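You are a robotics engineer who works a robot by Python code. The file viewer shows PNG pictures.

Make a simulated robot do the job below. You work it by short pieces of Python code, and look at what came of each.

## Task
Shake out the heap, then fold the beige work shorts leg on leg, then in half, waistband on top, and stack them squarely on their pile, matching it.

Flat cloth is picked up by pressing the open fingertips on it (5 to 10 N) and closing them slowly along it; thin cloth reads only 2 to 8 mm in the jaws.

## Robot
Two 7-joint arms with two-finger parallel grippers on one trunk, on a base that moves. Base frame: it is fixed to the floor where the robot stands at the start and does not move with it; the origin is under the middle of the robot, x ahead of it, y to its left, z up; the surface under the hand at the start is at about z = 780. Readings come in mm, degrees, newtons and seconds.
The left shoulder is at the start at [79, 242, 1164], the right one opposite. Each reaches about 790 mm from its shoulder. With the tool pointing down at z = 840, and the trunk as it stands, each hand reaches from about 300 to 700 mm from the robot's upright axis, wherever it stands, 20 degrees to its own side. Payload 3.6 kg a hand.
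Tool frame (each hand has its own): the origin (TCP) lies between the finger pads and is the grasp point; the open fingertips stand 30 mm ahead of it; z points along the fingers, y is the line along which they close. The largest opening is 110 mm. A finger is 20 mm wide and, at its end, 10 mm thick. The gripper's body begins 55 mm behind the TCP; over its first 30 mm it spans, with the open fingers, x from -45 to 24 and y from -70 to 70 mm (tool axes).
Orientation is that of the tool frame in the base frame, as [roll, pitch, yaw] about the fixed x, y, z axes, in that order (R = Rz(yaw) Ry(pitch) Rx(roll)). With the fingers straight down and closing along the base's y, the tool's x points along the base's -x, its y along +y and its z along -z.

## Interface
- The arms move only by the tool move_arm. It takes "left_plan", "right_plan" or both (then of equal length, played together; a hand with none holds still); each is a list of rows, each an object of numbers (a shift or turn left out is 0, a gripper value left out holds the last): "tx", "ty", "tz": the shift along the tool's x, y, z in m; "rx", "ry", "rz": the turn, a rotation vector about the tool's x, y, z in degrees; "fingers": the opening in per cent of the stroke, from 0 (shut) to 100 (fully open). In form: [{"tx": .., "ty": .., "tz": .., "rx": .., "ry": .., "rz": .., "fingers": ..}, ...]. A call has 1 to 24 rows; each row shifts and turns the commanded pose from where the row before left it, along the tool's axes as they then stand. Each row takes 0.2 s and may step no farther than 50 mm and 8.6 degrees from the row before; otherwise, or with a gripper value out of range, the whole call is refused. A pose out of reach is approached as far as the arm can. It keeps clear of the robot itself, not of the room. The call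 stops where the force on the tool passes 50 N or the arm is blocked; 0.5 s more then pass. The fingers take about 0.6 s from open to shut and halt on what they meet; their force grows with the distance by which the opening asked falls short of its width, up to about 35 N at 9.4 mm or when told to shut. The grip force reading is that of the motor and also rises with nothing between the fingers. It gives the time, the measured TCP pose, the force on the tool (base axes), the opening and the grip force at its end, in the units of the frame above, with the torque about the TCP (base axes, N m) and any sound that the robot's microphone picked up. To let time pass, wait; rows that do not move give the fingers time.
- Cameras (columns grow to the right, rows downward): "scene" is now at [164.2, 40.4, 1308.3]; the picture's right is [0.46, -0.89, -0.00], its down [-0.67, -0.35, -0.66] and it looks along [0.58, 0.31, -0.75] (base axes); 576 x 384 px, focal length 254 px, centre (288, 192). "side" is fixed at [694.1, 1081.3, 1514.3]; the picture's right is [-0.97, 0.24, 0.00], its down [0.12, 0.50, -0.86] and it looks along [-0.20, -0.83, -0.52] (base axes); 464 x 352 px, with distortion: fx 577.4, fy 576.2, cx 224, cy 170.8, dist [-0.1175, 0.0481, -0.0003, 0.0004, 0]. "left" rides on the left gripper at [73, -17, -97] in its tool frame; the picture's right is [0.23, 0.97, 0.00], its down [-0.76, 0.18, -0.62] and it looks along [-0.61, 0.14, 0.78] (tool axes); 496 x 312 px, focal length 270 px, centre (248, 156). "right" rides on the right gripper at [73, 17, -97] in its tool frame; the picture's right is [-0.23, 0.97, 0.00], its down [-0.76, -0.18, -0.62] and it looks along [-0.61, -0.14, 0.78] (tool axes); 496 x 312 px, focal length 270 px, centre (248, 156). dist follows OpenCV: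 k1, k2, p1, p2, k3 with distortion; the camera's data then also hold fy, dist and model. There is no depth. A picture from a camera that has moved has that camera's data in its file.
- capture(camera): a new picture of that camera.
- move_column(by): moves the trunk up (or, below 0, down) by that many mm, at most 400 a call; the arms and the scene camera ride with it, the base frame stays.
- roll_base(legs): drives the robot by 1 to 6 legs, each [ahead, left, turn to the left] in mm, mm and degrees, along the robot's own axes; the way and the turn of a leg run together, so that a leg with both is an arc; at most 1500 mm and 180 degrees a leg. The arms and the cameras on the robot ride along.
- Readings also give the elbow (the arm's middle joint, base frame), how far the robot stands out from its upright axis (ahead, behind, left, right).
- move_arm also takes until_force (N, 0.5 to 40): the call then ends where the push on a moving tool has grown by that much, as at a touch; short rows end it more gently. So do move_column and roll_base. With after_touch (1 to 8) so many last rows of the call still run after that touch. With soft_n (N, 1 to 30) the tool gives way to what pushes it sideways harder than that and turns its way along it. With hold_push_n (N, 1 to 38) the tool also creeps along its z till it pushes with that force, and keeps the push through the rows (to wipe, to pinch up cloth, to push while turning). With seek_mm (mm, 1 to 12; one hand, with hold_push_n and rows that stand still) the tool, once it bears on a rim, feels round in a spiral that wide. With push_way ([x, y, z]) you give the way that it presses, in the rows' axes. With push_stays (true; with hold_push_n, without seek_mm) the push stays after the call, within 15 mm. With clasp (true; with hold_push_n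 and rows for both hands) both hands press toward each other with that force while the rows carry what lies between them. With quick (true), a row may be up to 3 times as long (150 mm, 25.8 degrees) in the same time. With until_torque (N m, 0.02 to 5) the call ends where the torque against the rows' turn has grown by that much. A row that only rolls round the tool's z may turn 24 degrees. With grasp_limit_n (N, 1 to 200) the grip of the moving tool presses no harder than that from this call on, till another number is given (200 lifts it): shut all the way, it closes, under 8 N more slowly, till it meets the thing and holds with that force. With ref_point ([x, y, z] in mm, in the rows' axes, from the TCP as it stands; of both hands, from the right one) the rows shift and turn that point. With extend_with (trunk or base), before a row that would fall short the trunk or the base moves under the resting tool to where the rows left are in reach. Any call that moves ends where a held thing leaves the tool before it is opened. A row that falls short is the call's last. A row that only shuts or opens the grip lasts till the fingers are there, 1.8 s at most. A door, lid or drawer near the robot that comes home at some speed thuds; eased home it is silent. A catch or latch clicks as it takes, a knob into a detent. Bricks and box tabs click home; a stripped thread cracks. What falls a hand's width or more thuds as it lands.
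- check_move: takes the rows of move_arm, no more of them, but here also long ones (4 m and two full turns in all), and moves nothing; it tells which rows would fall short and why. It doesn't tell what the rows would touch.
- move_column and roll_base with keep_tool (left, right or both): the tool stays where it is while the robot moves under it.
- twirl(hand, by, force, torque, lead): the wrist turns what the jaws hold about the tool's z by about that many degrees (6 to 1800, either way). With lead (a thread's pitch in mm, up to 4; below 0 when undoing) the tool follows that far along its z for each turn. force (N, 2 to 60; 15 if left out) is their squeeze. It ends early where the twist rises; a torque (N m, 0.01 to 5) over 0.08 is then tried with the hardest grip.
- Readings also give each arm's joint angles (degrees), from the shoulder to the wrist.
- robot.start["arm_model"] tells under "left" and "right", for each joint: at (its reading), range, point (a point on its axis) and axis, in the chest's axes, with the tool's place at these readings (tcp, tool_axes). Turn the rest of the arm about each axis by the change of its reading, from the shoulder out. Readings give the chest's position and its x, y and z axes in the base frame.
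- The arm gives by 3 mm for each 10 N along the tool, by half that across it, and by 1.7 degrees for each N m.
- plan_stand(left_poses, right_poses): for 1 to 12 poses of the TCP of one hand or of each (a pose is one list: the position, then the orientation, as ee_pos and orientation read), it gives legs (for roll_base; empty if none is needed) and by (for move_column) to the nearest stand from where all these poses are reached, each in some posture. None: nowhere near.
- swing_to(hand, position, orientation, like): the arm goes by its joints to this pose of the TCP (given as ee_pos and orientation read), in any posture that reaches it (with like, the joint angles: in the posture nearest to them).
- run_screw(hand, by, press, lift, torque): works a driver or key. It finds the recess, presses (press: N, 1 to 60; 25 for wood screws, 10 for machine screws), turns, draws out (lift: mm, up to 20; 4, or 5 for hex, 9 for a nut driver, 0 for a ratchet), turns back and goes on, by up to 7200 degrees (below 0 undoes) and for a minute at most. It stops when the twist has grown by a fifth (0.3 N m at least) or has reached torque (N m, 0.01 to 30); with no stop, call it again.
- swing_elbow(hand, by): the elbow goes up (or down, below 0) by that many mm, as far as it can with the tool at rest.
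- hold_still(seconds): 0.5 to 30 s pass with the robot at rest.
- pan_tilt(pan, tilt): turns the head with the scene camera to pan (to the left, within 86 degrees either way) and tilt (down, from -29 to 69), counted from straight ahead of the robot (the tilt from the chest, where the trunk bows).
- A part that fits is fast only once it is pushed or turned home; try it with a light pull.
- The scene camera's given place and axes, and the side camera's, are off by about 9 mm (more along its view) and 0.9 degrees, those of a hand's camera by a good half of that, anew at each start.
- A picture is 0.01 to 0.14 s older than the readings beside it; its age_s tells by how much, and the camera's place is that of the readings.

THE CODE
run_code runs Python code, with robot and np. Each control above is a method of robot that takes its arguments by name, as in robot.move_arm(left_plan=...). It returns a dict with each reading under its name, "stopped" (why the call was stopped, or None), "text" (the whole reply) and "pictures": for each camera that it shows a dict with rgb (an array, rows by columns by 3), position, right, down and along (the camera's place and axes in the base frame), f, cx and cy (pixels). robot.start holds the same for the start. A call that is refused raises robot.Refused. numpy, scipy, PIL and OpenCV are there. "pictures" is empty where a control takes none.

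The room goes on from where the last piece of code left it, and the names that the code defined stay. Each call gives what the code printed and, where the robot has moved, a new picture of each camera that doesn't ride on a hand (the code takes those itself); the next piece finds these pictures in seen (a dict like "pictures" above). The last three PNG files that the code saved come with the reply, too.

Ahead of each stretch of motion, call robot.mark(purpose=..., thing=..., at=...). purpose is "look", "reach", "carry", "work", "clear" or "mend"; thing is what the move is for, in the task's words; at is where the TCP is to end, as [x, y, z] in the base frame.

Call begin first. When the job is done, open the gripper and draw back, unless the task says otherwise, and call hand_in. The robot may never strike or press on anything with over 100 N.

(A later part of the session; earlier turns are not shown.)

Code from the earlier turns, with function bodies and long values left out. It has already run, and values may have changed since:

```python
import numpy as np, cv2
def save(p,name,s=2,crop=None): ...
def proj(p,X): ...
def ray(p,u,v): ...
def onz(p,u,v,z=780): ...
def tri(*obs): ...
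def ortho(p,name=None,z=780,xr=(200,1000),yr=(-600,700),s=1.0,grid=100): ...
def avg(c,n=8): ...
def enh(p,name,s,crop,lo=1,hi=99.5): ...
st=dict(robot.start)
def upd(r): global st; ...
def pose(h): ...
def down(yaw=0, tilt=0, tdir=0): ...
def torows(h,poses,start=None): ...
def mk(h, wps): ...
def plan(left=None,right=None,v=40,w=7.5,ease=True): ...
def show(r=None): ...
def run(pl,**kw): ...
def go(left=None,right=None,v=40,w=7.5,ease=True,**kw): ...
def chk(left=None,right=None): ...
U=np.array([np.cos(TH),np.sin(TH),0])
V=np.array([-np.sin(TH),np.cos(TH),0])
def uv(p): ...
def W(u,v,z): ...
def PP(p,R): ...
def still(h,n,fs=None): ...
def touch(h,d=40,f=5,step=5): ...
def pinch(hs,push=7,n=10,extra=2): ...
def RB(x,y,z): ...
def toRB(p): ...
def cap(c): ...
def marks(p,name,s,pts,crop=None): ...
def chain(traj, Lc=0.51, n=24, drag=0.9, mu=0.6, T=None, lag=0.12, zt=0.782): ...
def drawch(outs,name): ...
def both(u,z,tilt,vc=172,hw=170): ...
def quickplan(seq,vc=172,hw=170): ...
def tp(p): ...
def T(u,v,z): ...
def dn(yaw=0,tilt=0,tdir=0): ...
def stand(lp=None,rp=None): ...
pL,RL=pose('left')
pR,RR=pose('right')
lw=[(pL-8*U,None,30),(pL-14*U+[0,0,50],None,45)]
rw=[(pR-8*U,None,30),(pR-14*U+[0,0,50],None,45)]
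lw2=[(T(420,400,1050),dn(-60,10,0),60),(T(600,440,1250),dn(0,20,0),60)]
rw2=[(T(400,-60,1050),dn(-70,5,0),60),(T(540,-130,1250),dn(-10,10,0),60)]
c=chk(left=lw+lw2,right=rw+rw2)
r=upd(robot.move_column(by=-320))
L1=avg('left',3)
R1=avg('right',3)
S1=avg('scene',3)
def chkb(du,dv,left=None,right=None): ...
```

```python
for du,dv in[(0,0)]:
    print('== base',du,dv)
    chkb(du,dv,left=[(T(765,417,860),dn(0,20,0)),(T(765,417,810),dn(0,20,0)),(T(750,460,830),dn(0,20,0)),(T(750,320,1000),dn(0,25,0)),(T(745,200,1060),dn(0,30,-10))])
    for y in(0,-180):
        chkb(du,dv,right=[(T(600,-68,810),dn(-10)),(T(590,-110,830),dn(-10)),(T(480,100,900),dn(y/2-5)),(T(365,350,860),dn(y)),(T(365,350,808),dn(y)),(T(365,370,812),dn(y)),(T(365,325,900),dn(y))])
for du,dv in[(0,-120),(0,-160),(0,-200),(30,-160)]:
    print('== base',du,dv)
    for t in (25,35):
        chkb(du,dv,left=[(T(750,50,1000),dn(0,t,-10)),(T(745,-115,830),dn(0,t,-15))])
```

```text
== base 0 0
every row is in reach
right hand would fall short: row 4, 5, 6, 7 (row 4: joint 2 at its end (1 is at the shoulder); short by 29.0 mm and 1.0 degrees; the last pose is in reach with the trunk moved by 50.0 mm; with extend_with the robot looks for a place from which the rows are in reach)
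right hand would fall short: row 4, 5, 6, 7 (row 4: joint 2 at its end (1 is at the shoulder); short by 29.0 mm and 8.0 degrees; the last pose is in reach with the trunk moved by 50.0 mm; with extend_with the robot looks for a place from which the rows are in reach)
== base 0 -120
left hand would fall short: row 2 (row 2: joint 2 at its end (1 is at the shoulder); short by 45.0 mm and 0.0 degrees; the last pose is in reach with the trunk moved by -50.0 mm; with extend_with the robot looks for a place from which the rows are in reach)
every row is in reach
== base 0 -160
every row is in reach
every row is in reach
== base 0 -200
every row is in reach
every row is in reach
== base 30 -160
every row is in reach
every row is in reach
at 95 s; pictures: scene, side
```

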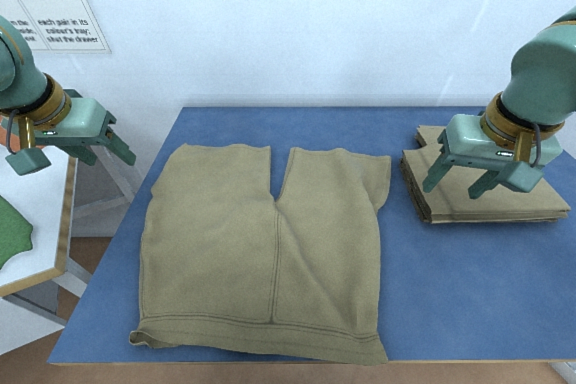

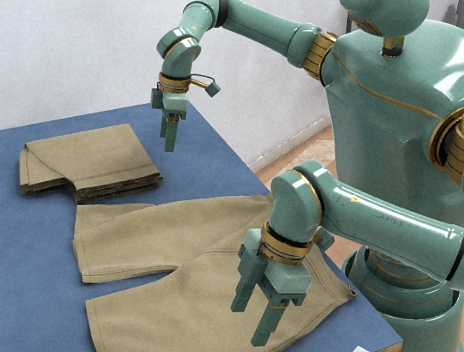

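```python
robot.mark(purpose='reach',thing='side seams of the beige work shorts',at=list(T(765,417,812)))
r=upd(robot.roll_base(legs=[[20,72,0.4]])); print(r['stopped'],st['robot x, y, heading'],uv(list(st['robot x, y, heading'][:2])+[0]))
go(left=[(T(758,418,850),dn(0,18,0),44)],right=[(T(600,-68,852),dn(-22),44)],v=35)
L1=avg('left',2);R1=avg('right',2)
ortho(tp(L1),'a.png',z=785,xr=(690,860),yr=(330,500),s=5,grid=20)
ortho(tp(R1),'b.png',z=785,xr=(530,700),yr=(-160,10),s=5,grid=20)
```

```text
None [18.1, 205.4, 9.4] [ 51.1 199.8   0. ]
left [680.1, 533.5, 850.1] [179.9, 17.9, -170.7] F [-0.6, -0.1, 0.1] w 43.7 gf 0.1 J [100.2, 29.5, -82.5, 69.0, 99.7, -93.4, 67.8]
right [602.7, 28.6, 851.8] [179.7, 0.0, 167.3] F [0.0, 0.2, 0.2] w 45.8 gf 0.0 J [119.5, 50.9, -109.3, 101.1, -112.2, 94.8, -138.1]
t 98.4 stopped None
  > left joints allow a turn about the tool's z of: [240.0, -100.0]
  > right joints allow a turn about the tool's z of: [340.0, -30.0]
at 98 s; pictures: scene, side, a.png, b.png
```

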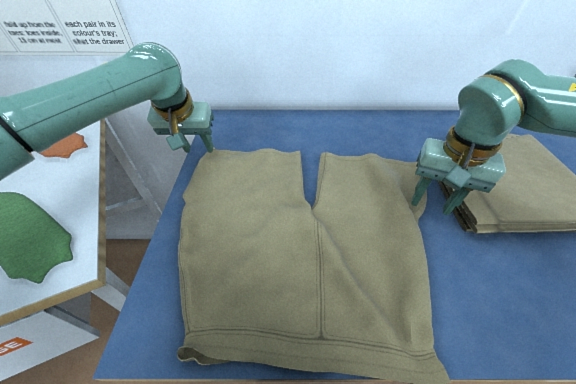

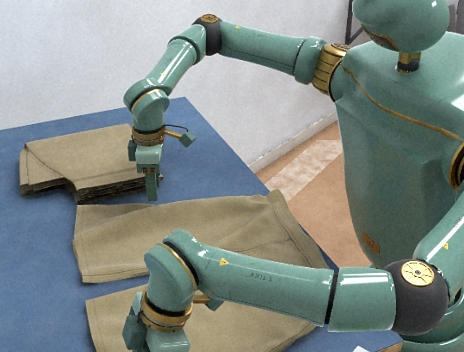

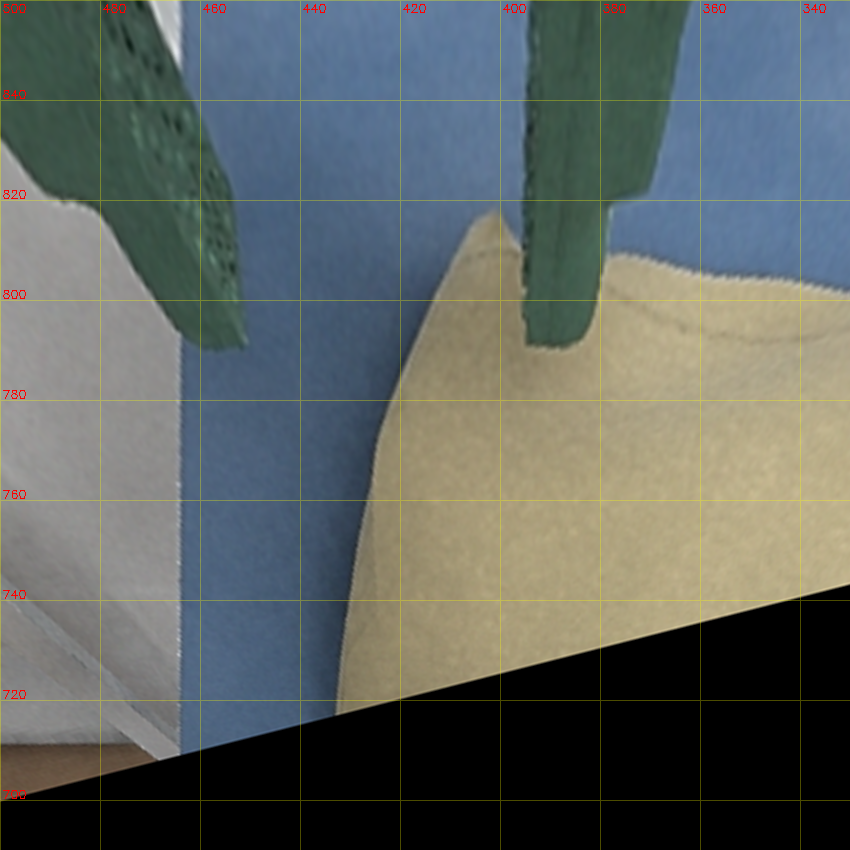

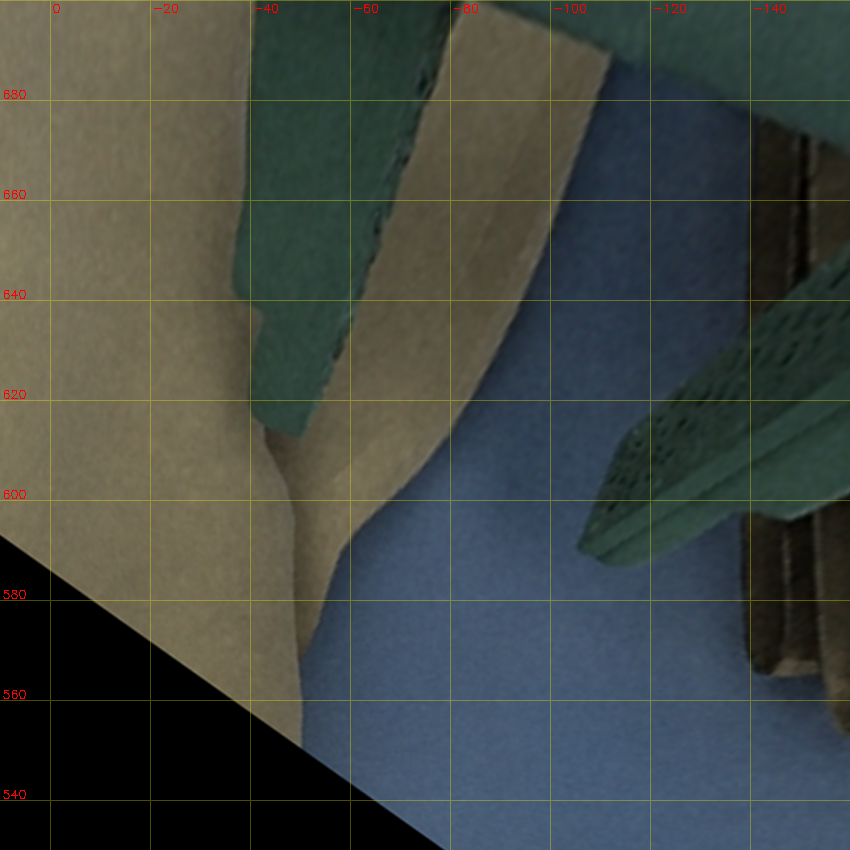

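```python
def pinch(hs,push=7,n=6,pre=3,extra=2):
    pl={}
    for h in hs:
        f0=st[h+'_width']/1.1
        pl[h+'_plan']=[dict(tx=0.0)]*pre+[dict(fingers=float(f)) for f in np.linspace(f0,0,n+1)[1:]]+[dict(tx=0.0)]*extra
    r=upd(robot.move_arm(**pl,hold_push_n=push)); show(r); return r
go(left=[(T(770,413,818),dn(-10,16,-10),42)],right=[(T(616,-76,816),dn(-27),40)],v=20)
pinch(['left','right'],7)
save(cap('left'),'l.png',2);save(cap('right'),'r.png',2)
```

```text
left [694.1, 532.9, 818.8] [-179.9, 16.2, 179.5] F [-0.4, -0.4, -0.1] w 43.7 gf 0.0 J [96.6, 26.0, -80.1, 60.0, 99.4, -89.6, 50.6]
right [620.5, 24.5, 816.1] [-179.7, -0.2, 162.4] F [-0.1, 0.0, 0.2] w 39.7 gf 0.2 J [114.5, 48.8, -109.5, 95.4, -112.9, 91.1, -134.8]
t 100.3 stopped None
  > left joints allow a turn about the tool's z of: [220.0, -120.0]
  > right joints allow a turn about the tool's z of: [330.0, -40.0]
left [696.9, 532.4, 810.5] [-179.8, 16.2, 179.5] F [-0.7, -0.3, 1.9] w 12.6 gf 2.1 J [95.8, 24.9, -79.9, 58.0, 98.6, -88.4, 49.1]
right [620.8, 24.5, 813.5] [180.0, 0.0, 162.4] F [-0.2, 0.0, 2.0] w 12.8 gf 1.3 J [114.0, 48.9, -109.3, 95.3, -113.1, 90.5, -134.6]
t 102.8 stopped stopped in row 7 (right hand): the held thing left the tool; the commanded pose is now the measured one
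  > left joints allow a turn about the tool's z of: [220.0, -120.0]
  > right joints allow a turn about the tool's z of: [330.0, -40.0]
  > stopped in row 7 (right hand): the held thing left the tool; the commanded pose is now the measured one
at 103 s; pictures: scene, side, l.png, r.png
```

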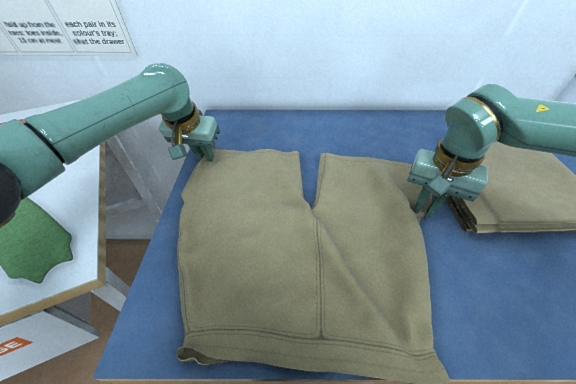

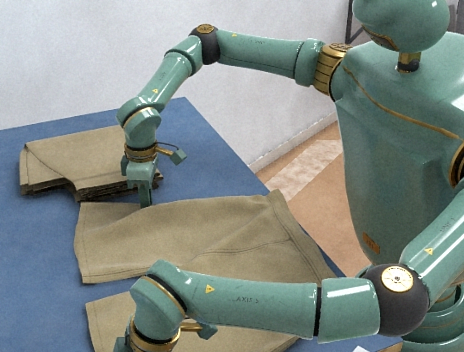

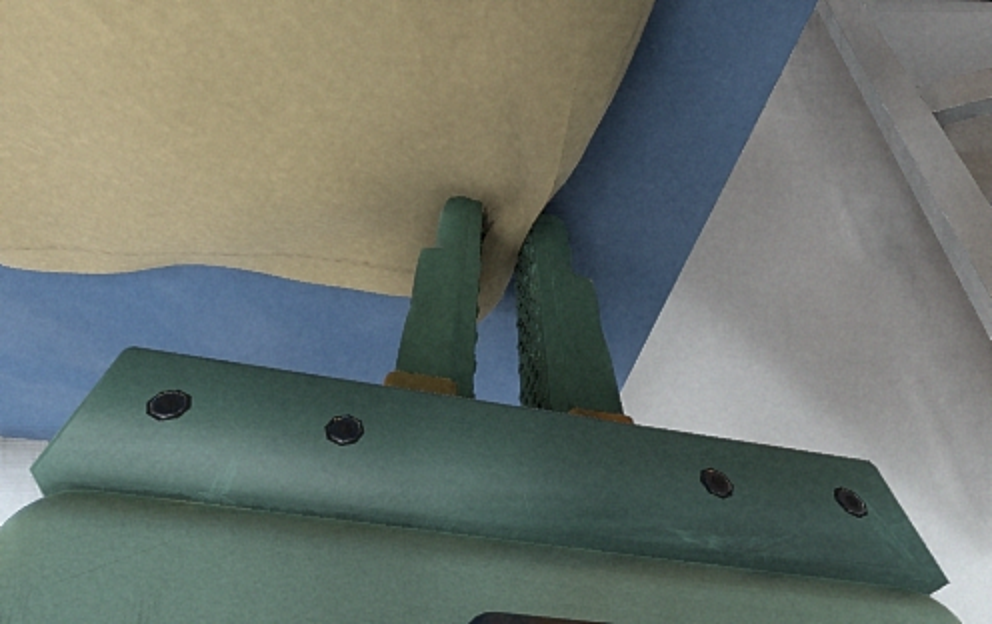

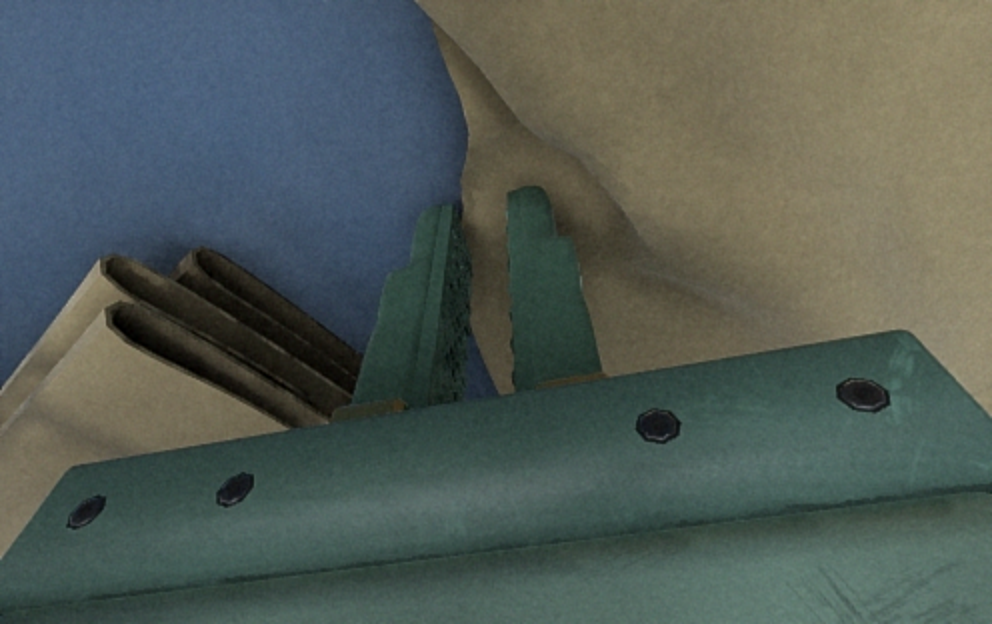

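```python
pl={h+'_plan':[dict(tx=0.0),dict(tx=0.0),dict(fingers=0.0),dict(tx=0.0),dict(tx=0.0)] for h in('left','right')}
r=upd(robot.move_arm(**pl,hold_push_n=7)); show(r)
save(cap('left'),'l.png',2);save(cap('right'),'r.png',2)
```

```text
left [697.3, 532.1, 810.1] [179.7, 16.3, 179.3] F [-0.8, 0.5, 6.4] w 4.6 gf 4.2 J [95.7, 24.6, -80.1, 57.8, 98.1, -88.4, 49.2]
right [620.9, 24.6, 813.0] [179.7, 0.3, 162.5] F [1.3, 0.0, 7.0] w 1.5 gf 34.9 J [113.8, 49.0, -109.2, 95.5, -113.2, 90.0, -134.3]
t 108.8 stopped None
  > left joints allow a turn about the tool's z of: [220.0, -120.0]
  > right joints allow a turn about the tool's z of: [330.0, -40.0]
at 109 s; pictures: scene, side, l.png, r.png
```

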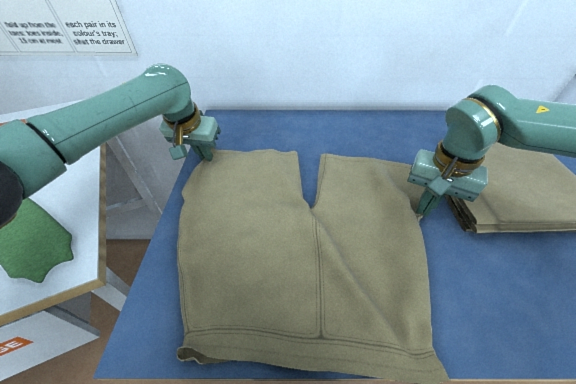

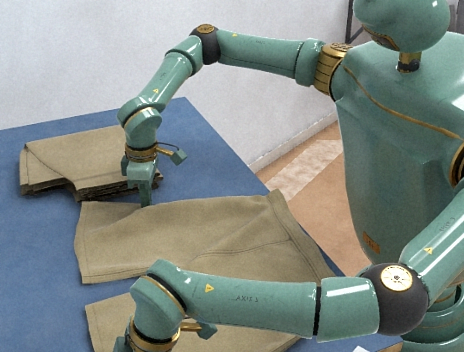

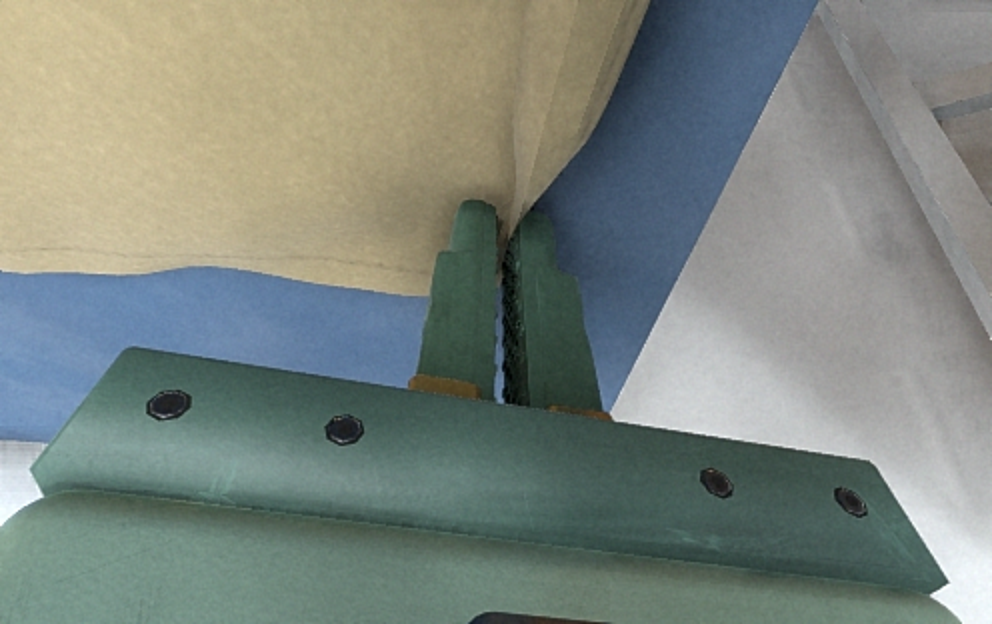

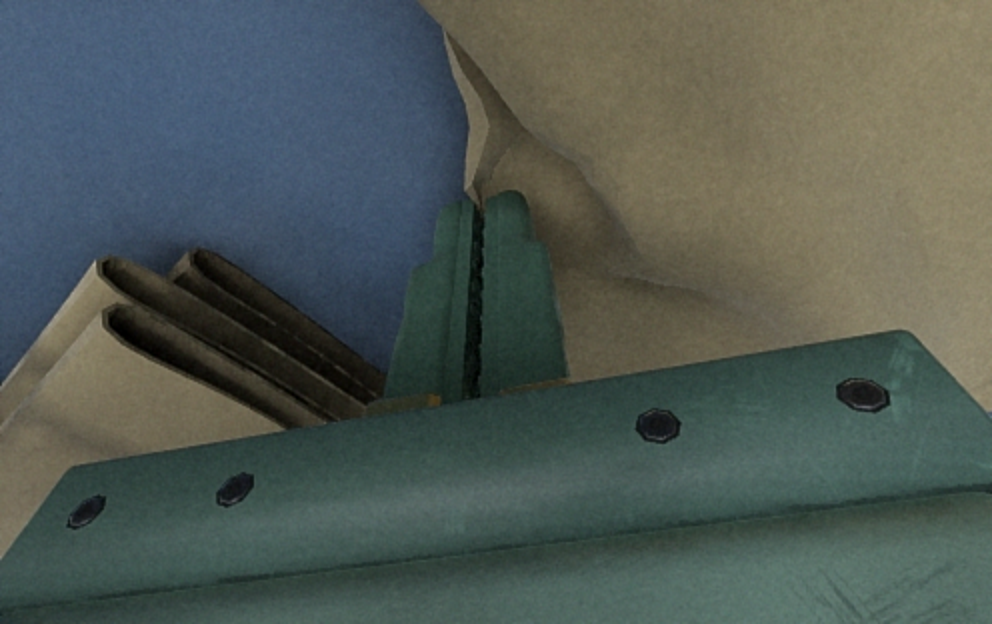

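```python
robot.mark(purpose='work',thing='spread the beige work shorts flat',at=list(T(762,458,828)))
go(left=[(T(770,425,826),dn(-5,16,-5)),(T(762,458,830),dn(8,16,8))],right=[(T(615,-84,830),dn(-22)),(T(608,-106,834),dn(-12))],v=12)
S1=avg('scene',3);ortho(tp(S1),'a.png',z=783,xr=(300,900),yr=(-250,520),s=1.8)
save(cap('left'),'l.png',2);save(cap('right'),'r.png',2)
```

```text
left [679.0, 574.8, 825.7] [-179.6, 16.0, -162.5] F [-0.9, -1.0, 0.1] w 2.5 gf 34.3 J [97.7, 30.9, -81.5, 63.9, 98.9, -92.9, 69.3]
right [617.4, -6.8, 831.0] [-179.9, -0.3, 177.0] F [0.2, 0.8, -0.2] w 1.5 gf 35.0 J [118.1, 53.4, -111.5, 96.9, -111.9, 92.3, -153.5]
t 110.8 stopped None
  > left joints allow a turn about the tool's z of: [240.0, -100.0]
  > right joints allow a turn about the tool's z of: [350.0, -20.0]
at 111 s; pictures: scene, side, a.png, l.png, r.png
```

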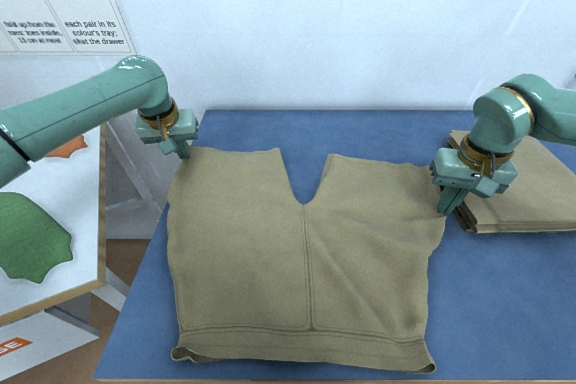

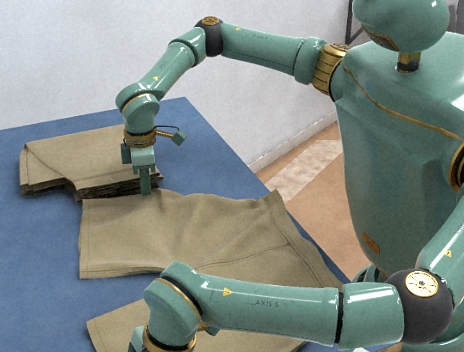

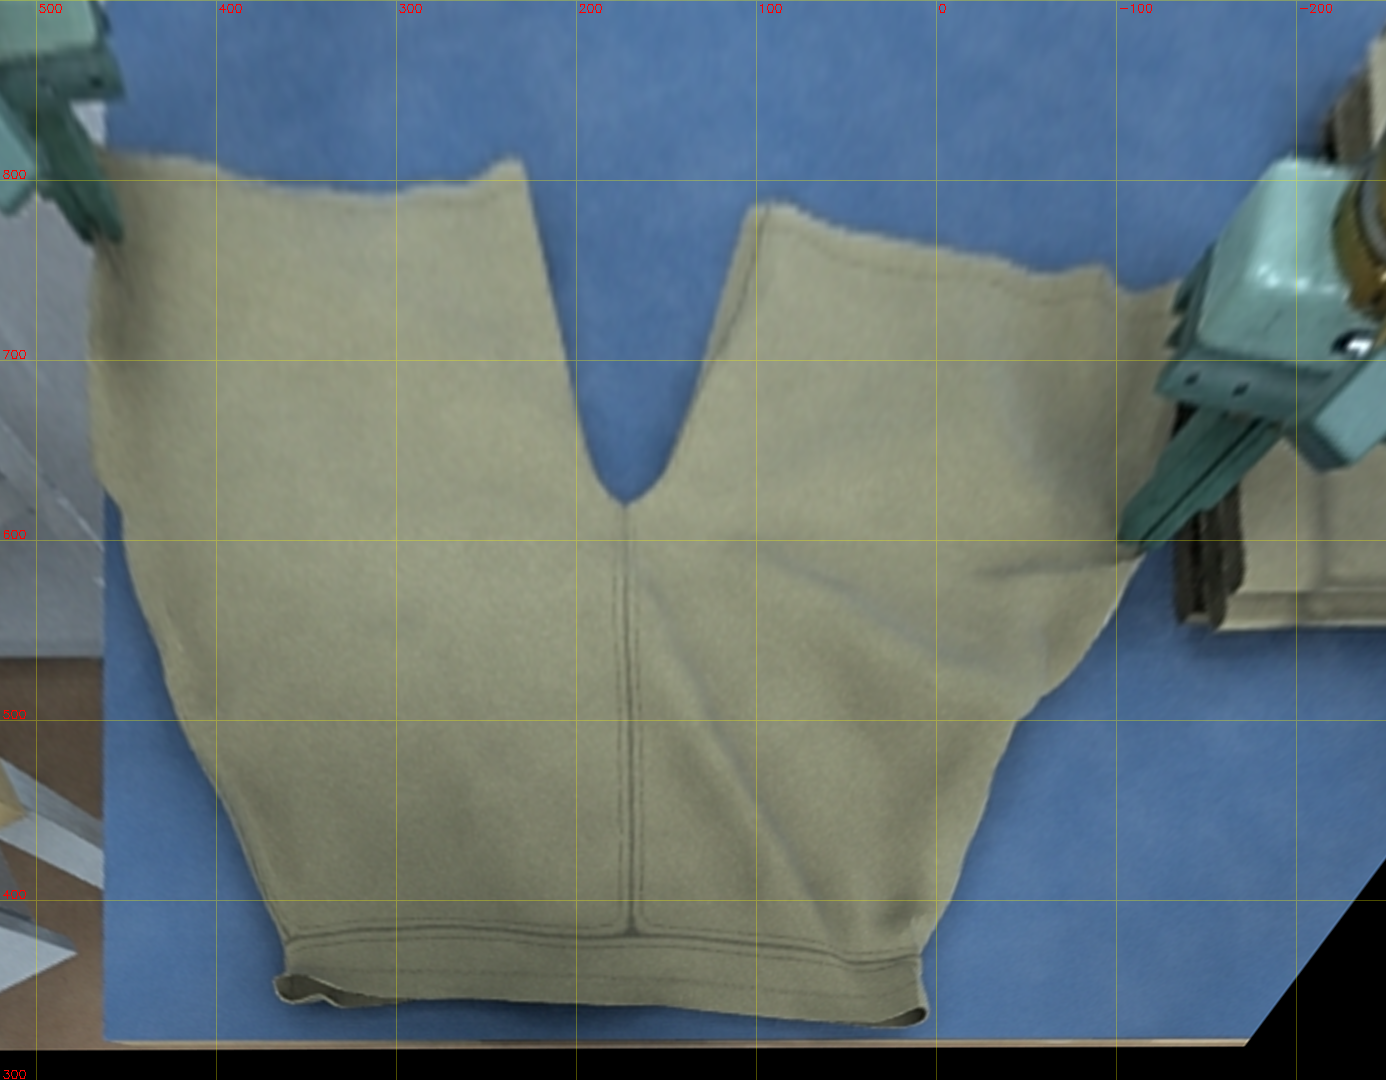

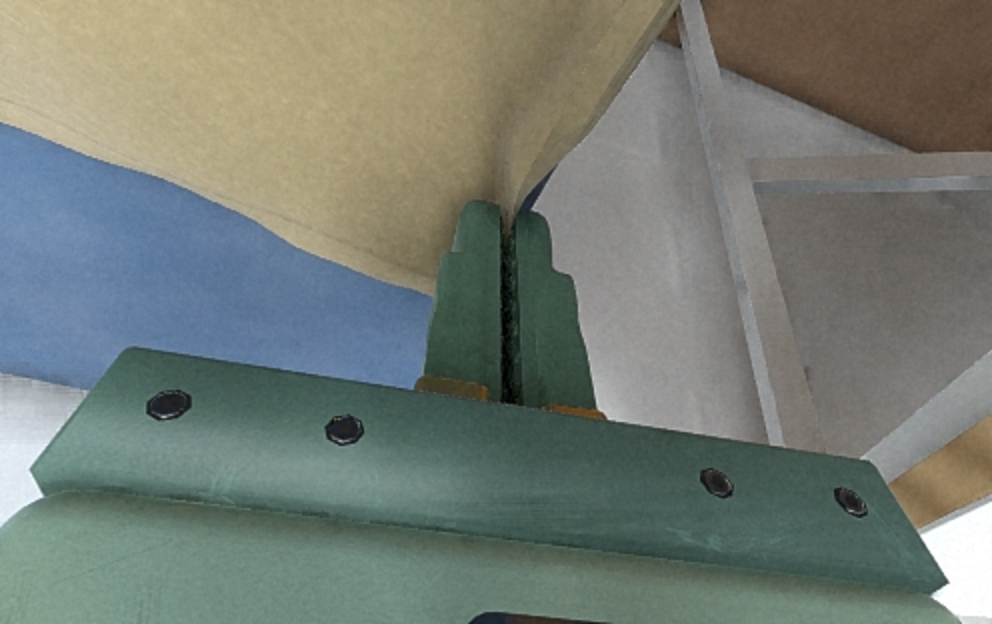

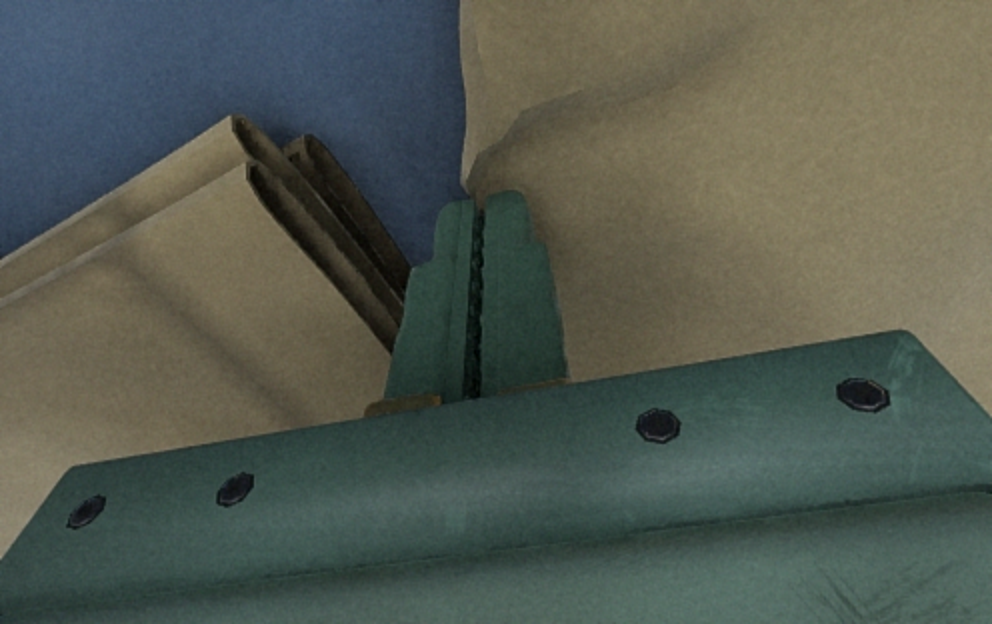

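```python
S_flat=S1
robot.mark(purpose='clear',thing='right side seam of the beige work shorts',at=list(T(608,-100,850)))
Rr=dn(-12)
RP=[(T(608,-102,822),Rr,None),(T(608,-101,818),Rr,16/1.1),(T(608,-101,821),Rr,18/1.1),(T(607,-100,838),Rr,18/1.1),(T(603,-96,866),Rr,20/1.1)]
r=run(dict(right_plan=torows('right',RP))); show(r)
robot.mark(purpose='reach',thing='left waistband corner of the beige work shorts',at=list(T(362,358,812)))
go(right=[(T(500,90,905),dn(-6),40),(T(375,335,885),dn(0),44),(T(360,358,856),dn(0),44)],v=45)
R1=avg('right',2);S1=avg('scene',2)
ortho(tp(R1),'b.png',z=788,xr=(300,470),yr=(270,440),s=5,grid=20); save(R1,'r.png',2)
ortho(tp(S1),'a.png',z=783,xr=(300,900),yr=(-250,520),s=1.8)
```

```text
left [679.3, 574.7, 825.2] [-179.6, 16.0, -162.5] F [-0.5, -1.1, -0.5] w 2.5 gf 35.2 J [97.6, 30.7, -81.5, 63.7, 98.8, -92.8, 69.2]
right [610.7, 3.2, 865.8] [-179.9, -0.2, 177.5] F [0.0, 0.2, -0.2] w 21.0 gf 0.1 J [122.3, 53.2, -110.7, 99.2, -111.4, 97.0, -153.9]
t 112.4 stopped None
  > right joints allow a turn about the tool's z of: [350.0, -20.0]
left [679.3, 574.8, 825.4] [-179.6, 16.0, -162.5] F [-0.7, -1.0, -0.1] w 2.5 gf 35.4 J [97.6, 30.7, -81.5, 63.7, 98.8, -92.8, 69.2]
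right [296.9, 411.5, 855.1] [-179.6, 0.0, -170.7] F [-0.1, 0.1, -0.1] w 42.0 gf 0.1 J [115.2, -18.8, -96.3, 97.7, -112.1, 96.3, -93.5]
t 115.5 stopped None
  > right joints allow a turn about the tool's z of: [290.0, -80.0]
at 115 s; pictures: scene, side, b.png, r.png, a.png
```

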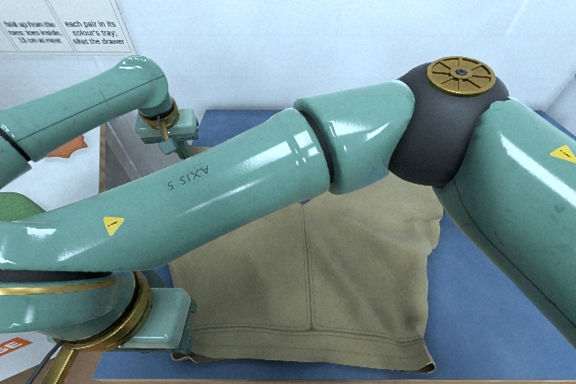

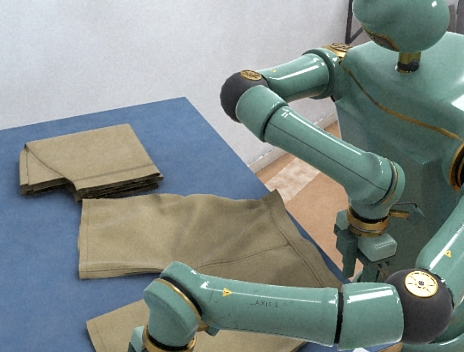

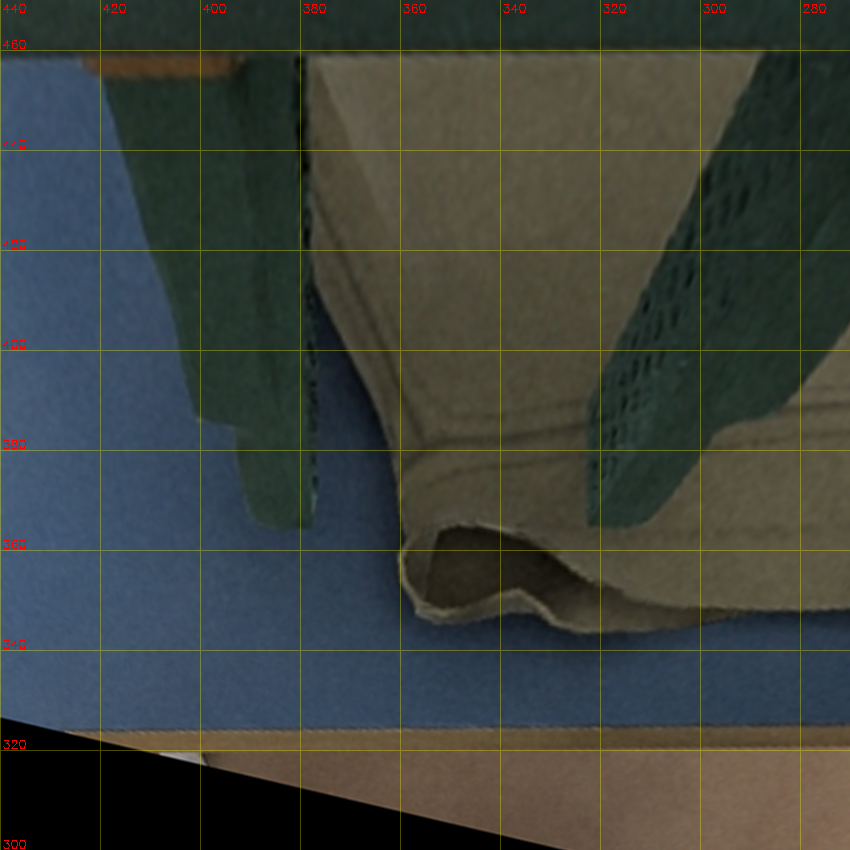

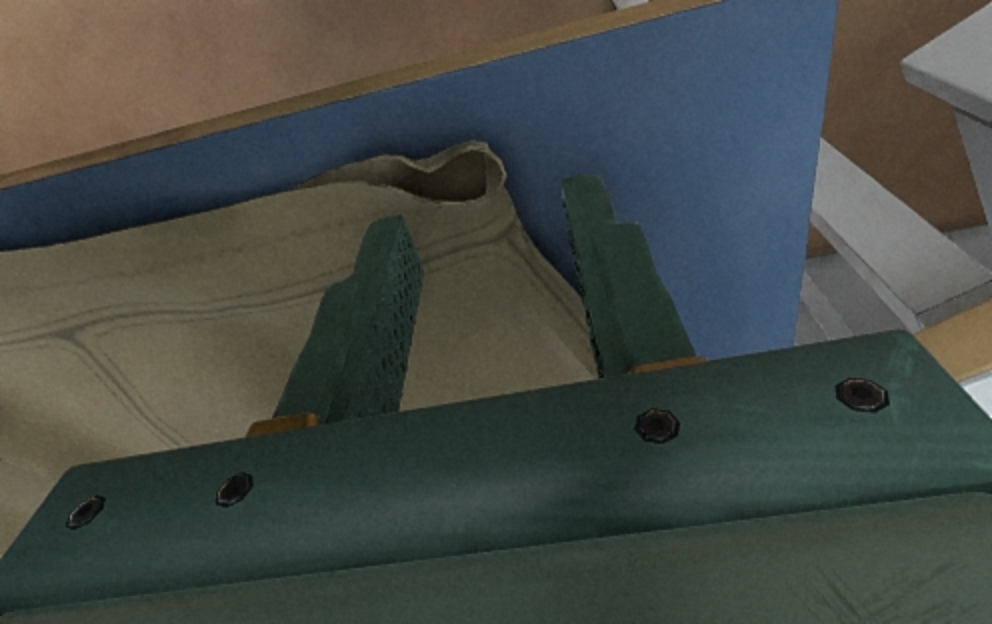

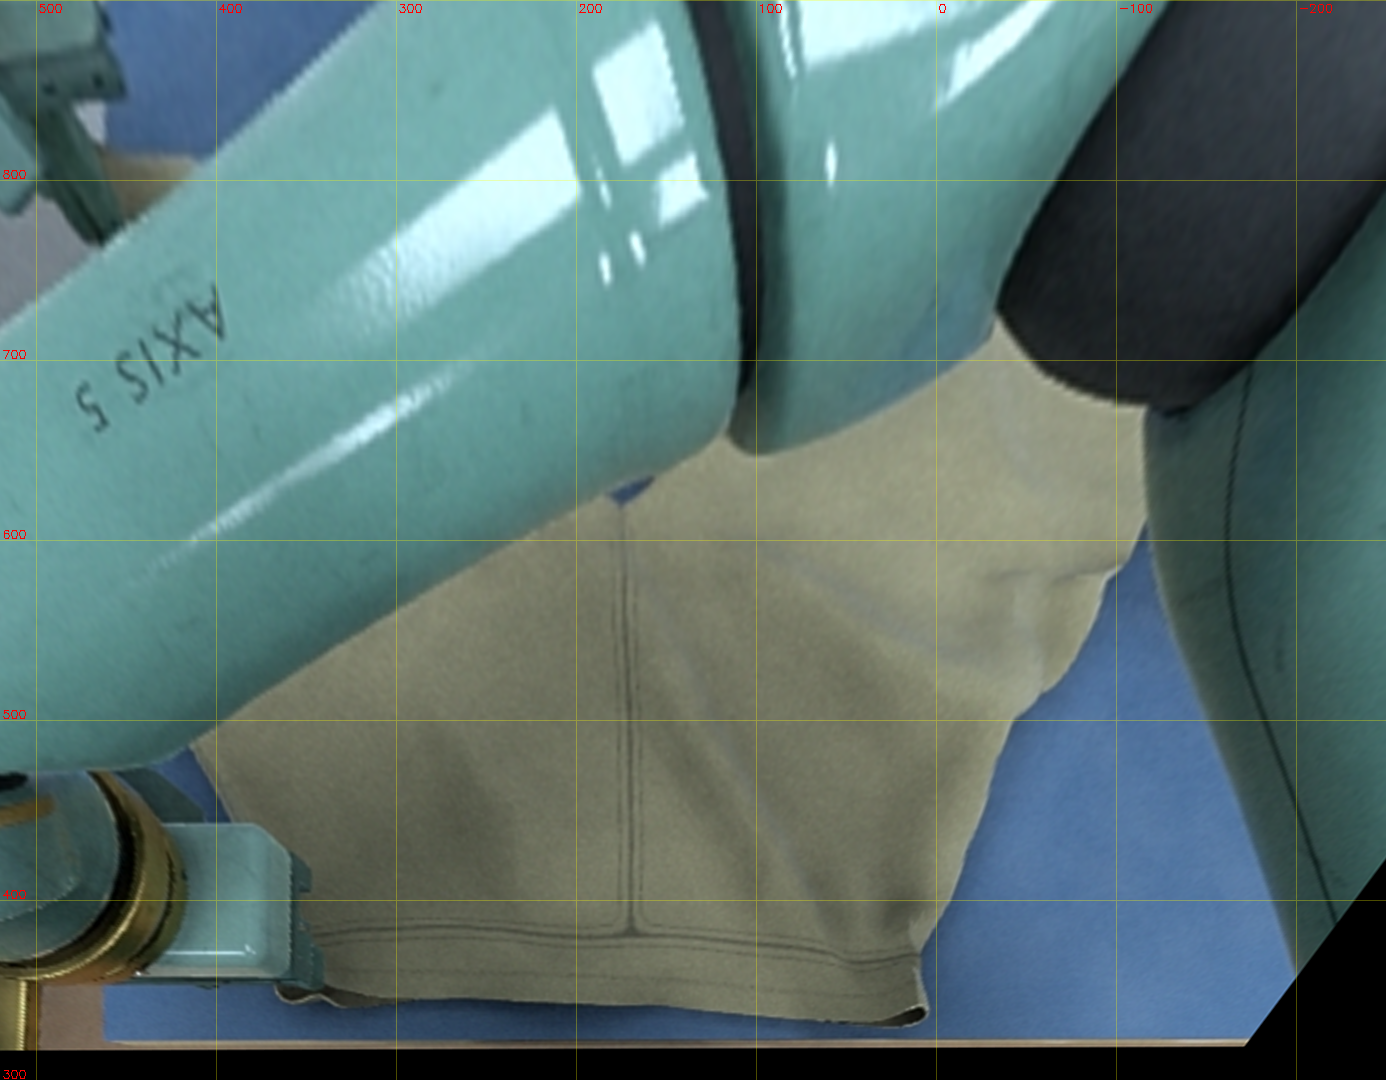

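```python
def pinch(hs,push=7,n=5,pre=3,extra=1):
    pl={}
    for h in hs:
        f0=st[h+'_width']/1.1
        fs=list(np.linspace(f0,14,n)[1:])+[0.0]
        pl[h+'_plan']=[dict(tx=0.0)]*pre+[dict(fingers=float(f)) for f in fs]+[dict(tx=0.0)]*extra
    r=upd(robot.move_arm(**pl,hold_push_n=push)); show(r)
    if r['stopped'] and 'left the tool' in r['stopped']:
        pl={h+'_plan':[dict(tx=0.0),dict(fingers=0.0),dict(tx=0.0)] for h in hs}
        r=upd(robot.move_arm(**pl,hold_push_n=push)); show(r)
    return r
go(right=[(T(364,352,818),dn(0),42)],v=20)
pinch(['right'],7)
save(cap('right'),'r.png',2)
D1=avg('side',3); ortho(tp(D1),'b.png',z=785,xr=(300,900),yr=(-250,520),s=1.8)
```

```text
left [679.2, 575.0, 825.5] [-179.6, 16.0, -162.5] F [-0.6, -1.0, 0.0] w 2.5 gf 35.3 J [97.6, 30.7, -81.5, 63.7, 98.8, -92.8, 69.2]
right [302.4, 406.5, 817.7] [179.7, -0.1, -170.7] F [0.1, 0.0, 0.3] w 42.0 gf 0.1 J [111.1, -17.9, -100.8, 98.6, -115.0, 92.0, -91.4]
t 116.5 stopped None
  > right joints allow a turn about the tool's z of: [290.0, -80.0]
left [679.2, 574.8, 825.5] [-179.6, 16.0, -162.5] F [-0.3, -0.5, 0.1] w 2.5 gf 35.3 J [97.6, 30.7, -81.5, 63.7, 98.8, -92.8, 69.2]
right [302.6, 406.5, 813.9] [179.6, 0.0, -170.8] F [1.1, -0.5, 6.9] w 6.9 gf 7.5 J [110.8, -17.9, -101.2, 98.5, -115.3, 91.5, -91.1]
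t 123.4 stopped None
  > right joints allow a turn about the tool's z of: [290.0, -80.0]
at 123 s; pictures: scene, side, r.png, b.png
```

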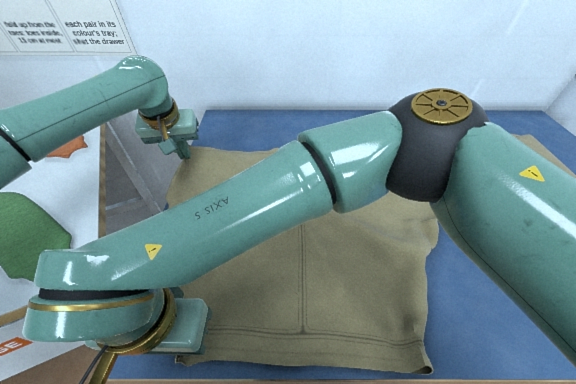

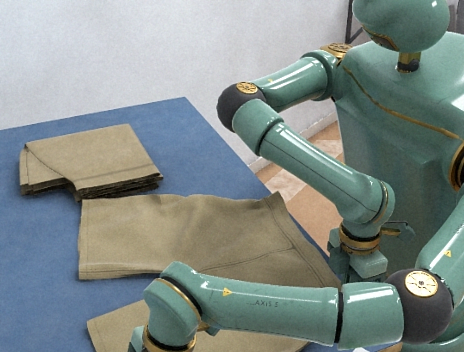

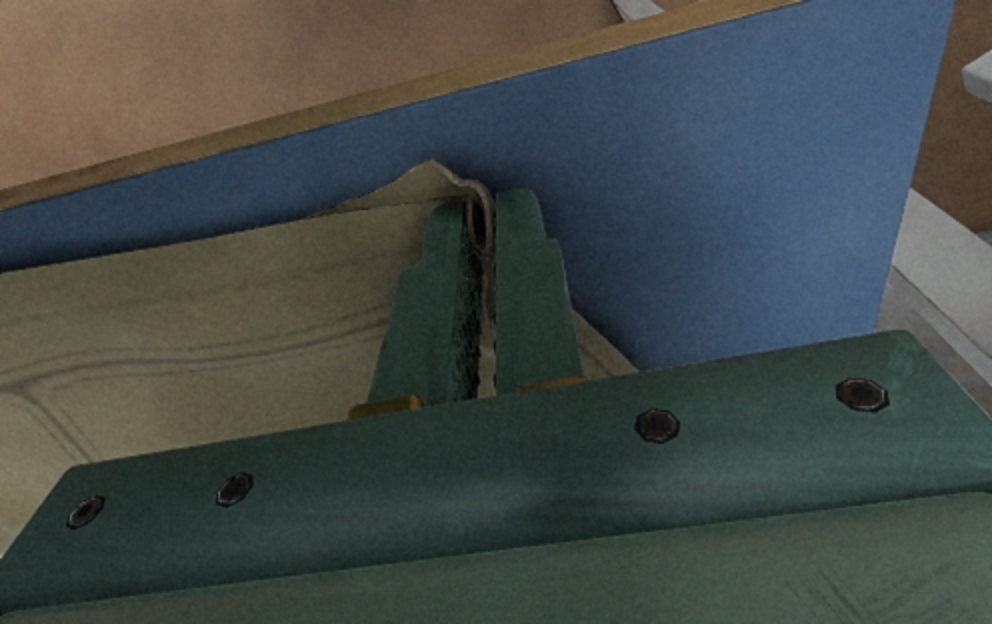

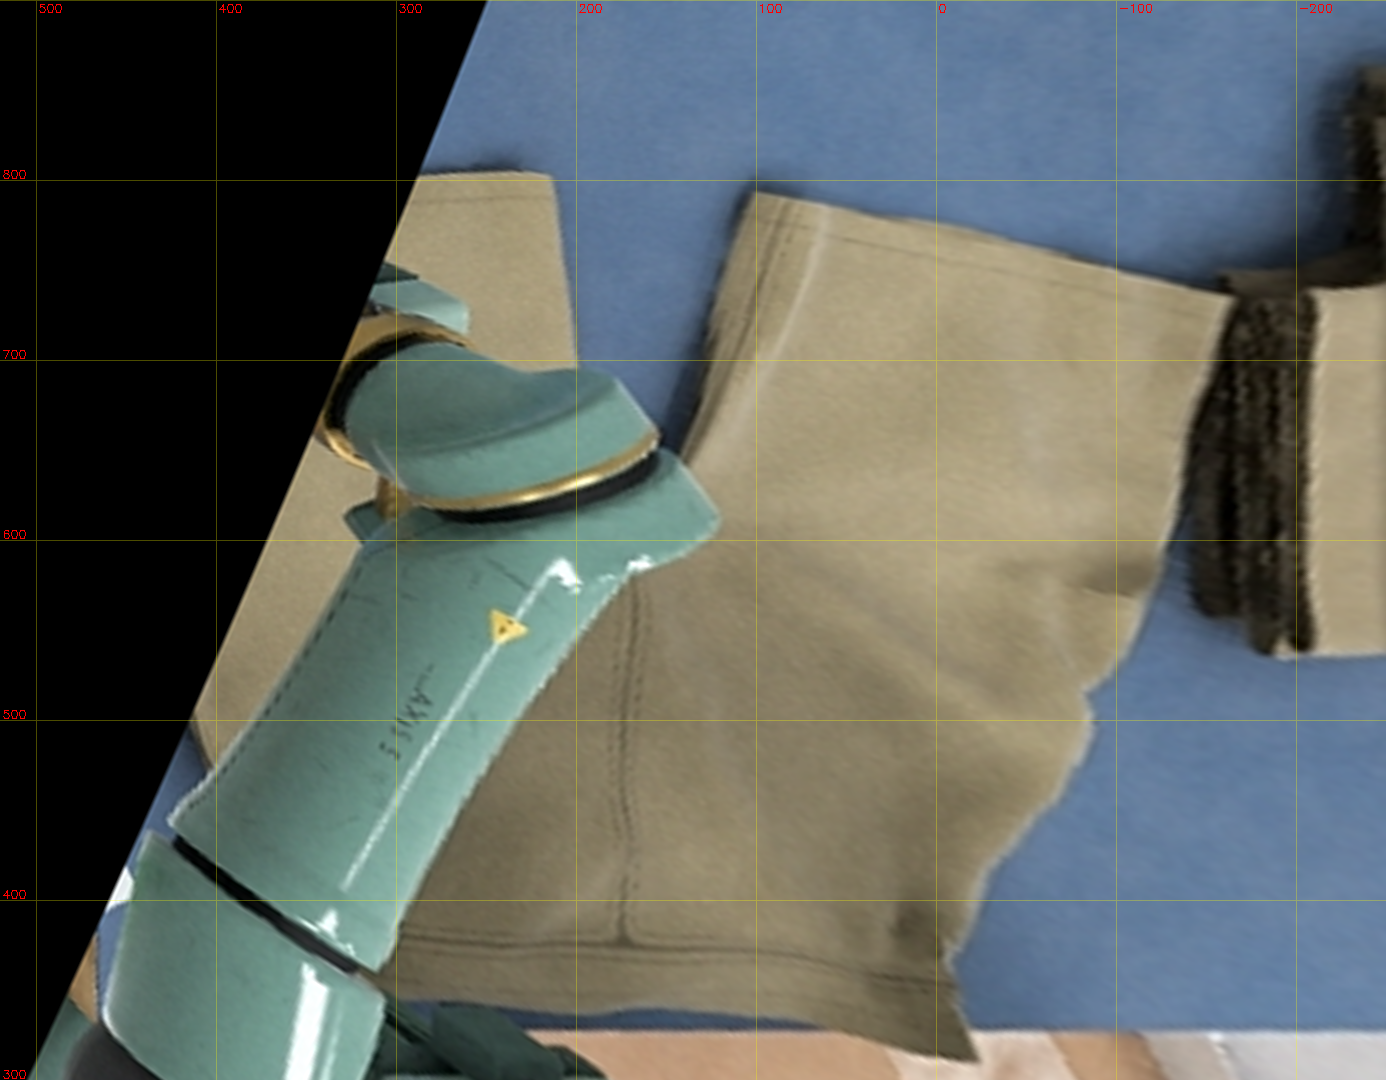

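```python
l1=[(T(756,410,920),dn(4,20,0)),(T(745,305,1010),dn(-3,26,-5))]
r1=[(T(364,338,862),dn(0,5,-90)),(T(362,292,910),dn(0))]
l3=[(T(742,80,1010),dn(-3,26,-5)),(T(736,-50,940),dn(-10,27,-12)),(T(732,-118,838),dn(-14,27,-14))]
r3=[(T(362,67,910),dn(0)),(T(358,35,870),dn(0,15,90)),(T(355,18,832),dn(0,25,90))]
c=chk(l1,r1); c2=chkb(0,-225,l3,r3)
if 'every row' in c['text'] and 'every row' in c2['text']:
    robot.mark(purpose='work',thing='fold the beige work shorts leg on leg',at=list(l3[-1][0]))
    r=go(l1,r1,v=30)
    save(cap('side'),'d0.png',2)
    if not r['stopped']:
        r=upd(robot.roll_base(legs=[[0,-225,0]])); show(r); print(uv(st['left_ee_pos']),uv(st['right_ee_pos']),st['robot x, y, heading'])
        save(cap('left'),'l.png',2)
```

```text
every row is in reach
right hand would fall short: row 2, 3 (row 2: the arm would meet the robot's body; short by 41.0 mm and 12.0 degrees; the last pose is in reach with the trunk moved by 100.0 mm; with extend_with the robot looks for a place from which the rows are in reach)
at 123 s; pictures: scene, side
```

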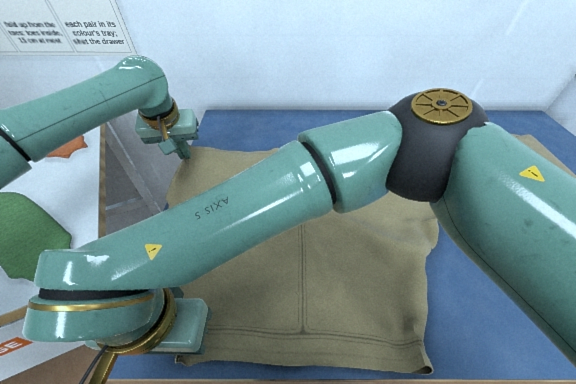

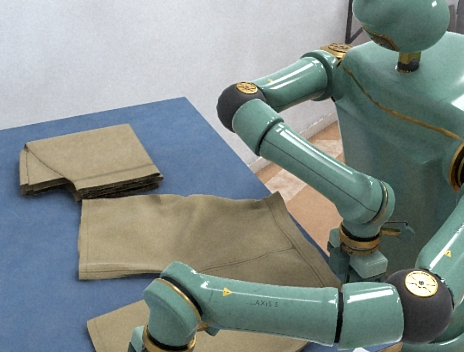

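```python
for du,dv in[(0,-260),(0,-290),(-15,-260),(-15,-290)]:
  for tl,td in[(0,90),(20,90),(20,120)]:
    l3=[(T(742,305+dv,1010),dn(-3,26,-5)),(T(736,-60,940),dn(-10,27,-12)),(T(732,-118,838),dn(-14,27,-14))]
    r3=[(T(362,310+dv,900),dn(0)),(T(358,28,870),dn(0,tl/2,td)),(T(355,18,830),dn(0,tl,td))]
    print(du,dv,tl,td,end=' ');chkb(du,dv,l3,r3)
```

```text
0 -260 0 90 right hand would fall short: row 2, 3 (row 2: the arm would meet the robot's body; short by 9.0 mm and 0.0 degrees; the last pose is in reach with the trunk moved by 50.0 mm; with extend_with the robot looks for a place from which the rows are in reach)
0 -260 20 90 right hand would fall short: row 2, 3 (row 2: the arm would meet the robot's body; short by 19.0 mm and 5.0 degrees; the last pose is in reach with the trunk moved by 100.0 mm; with extend_with the robot looks for a place from which the rows are in reach)
0 -260 20 120 right hand would fall short: row 2, 3 (row 2: the arm would meet the robot's body; short by 6.0 mm and 2.0 degrees; the last pose is in reach with the trunk moved by 50.0 mm; with extend_with the robot looks for a place from which the rows are in reach)
0 -290 0 90 every row is in reach
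0 -290 20 90 right hand would fall short: row 3 (row 3: the arm would meet the robot's body; short by 40.0 mm and 10.0 degrees; the last pose is in reach with the trunk moved by 50.0 mm; with extend_with the robot looks for a place from which the rows are in reach)
0 -290 20 120 every row is in reach
-15 -260 0 90 every row is in reach
-15 -260 20 90 right hand would fall short: row 3 (row 3: the arm would meet the robot's body; short by 41.0 mm and 10.0 degrees; the last pose is in reach with the trunk moved by 50.0 mm; with extend_with the robot looks for a place from which the rows are in reach)
-15 -260 20 120 every row is in reach
-15 -290 0 90 every row is in reach
-15 -290 20 90 right hand would fall short: row 3 (row 3: the arm would meet the robot's body; short by 10.0 mm and 2.0 degrees; the last pose is in reach with the trunk moved by 50.0 mm; with extend_with the robot looks for a place from which the rows are in reach)
-15 -290 20 120 every row is in reach
at 123 s; pictures: scene, side
```

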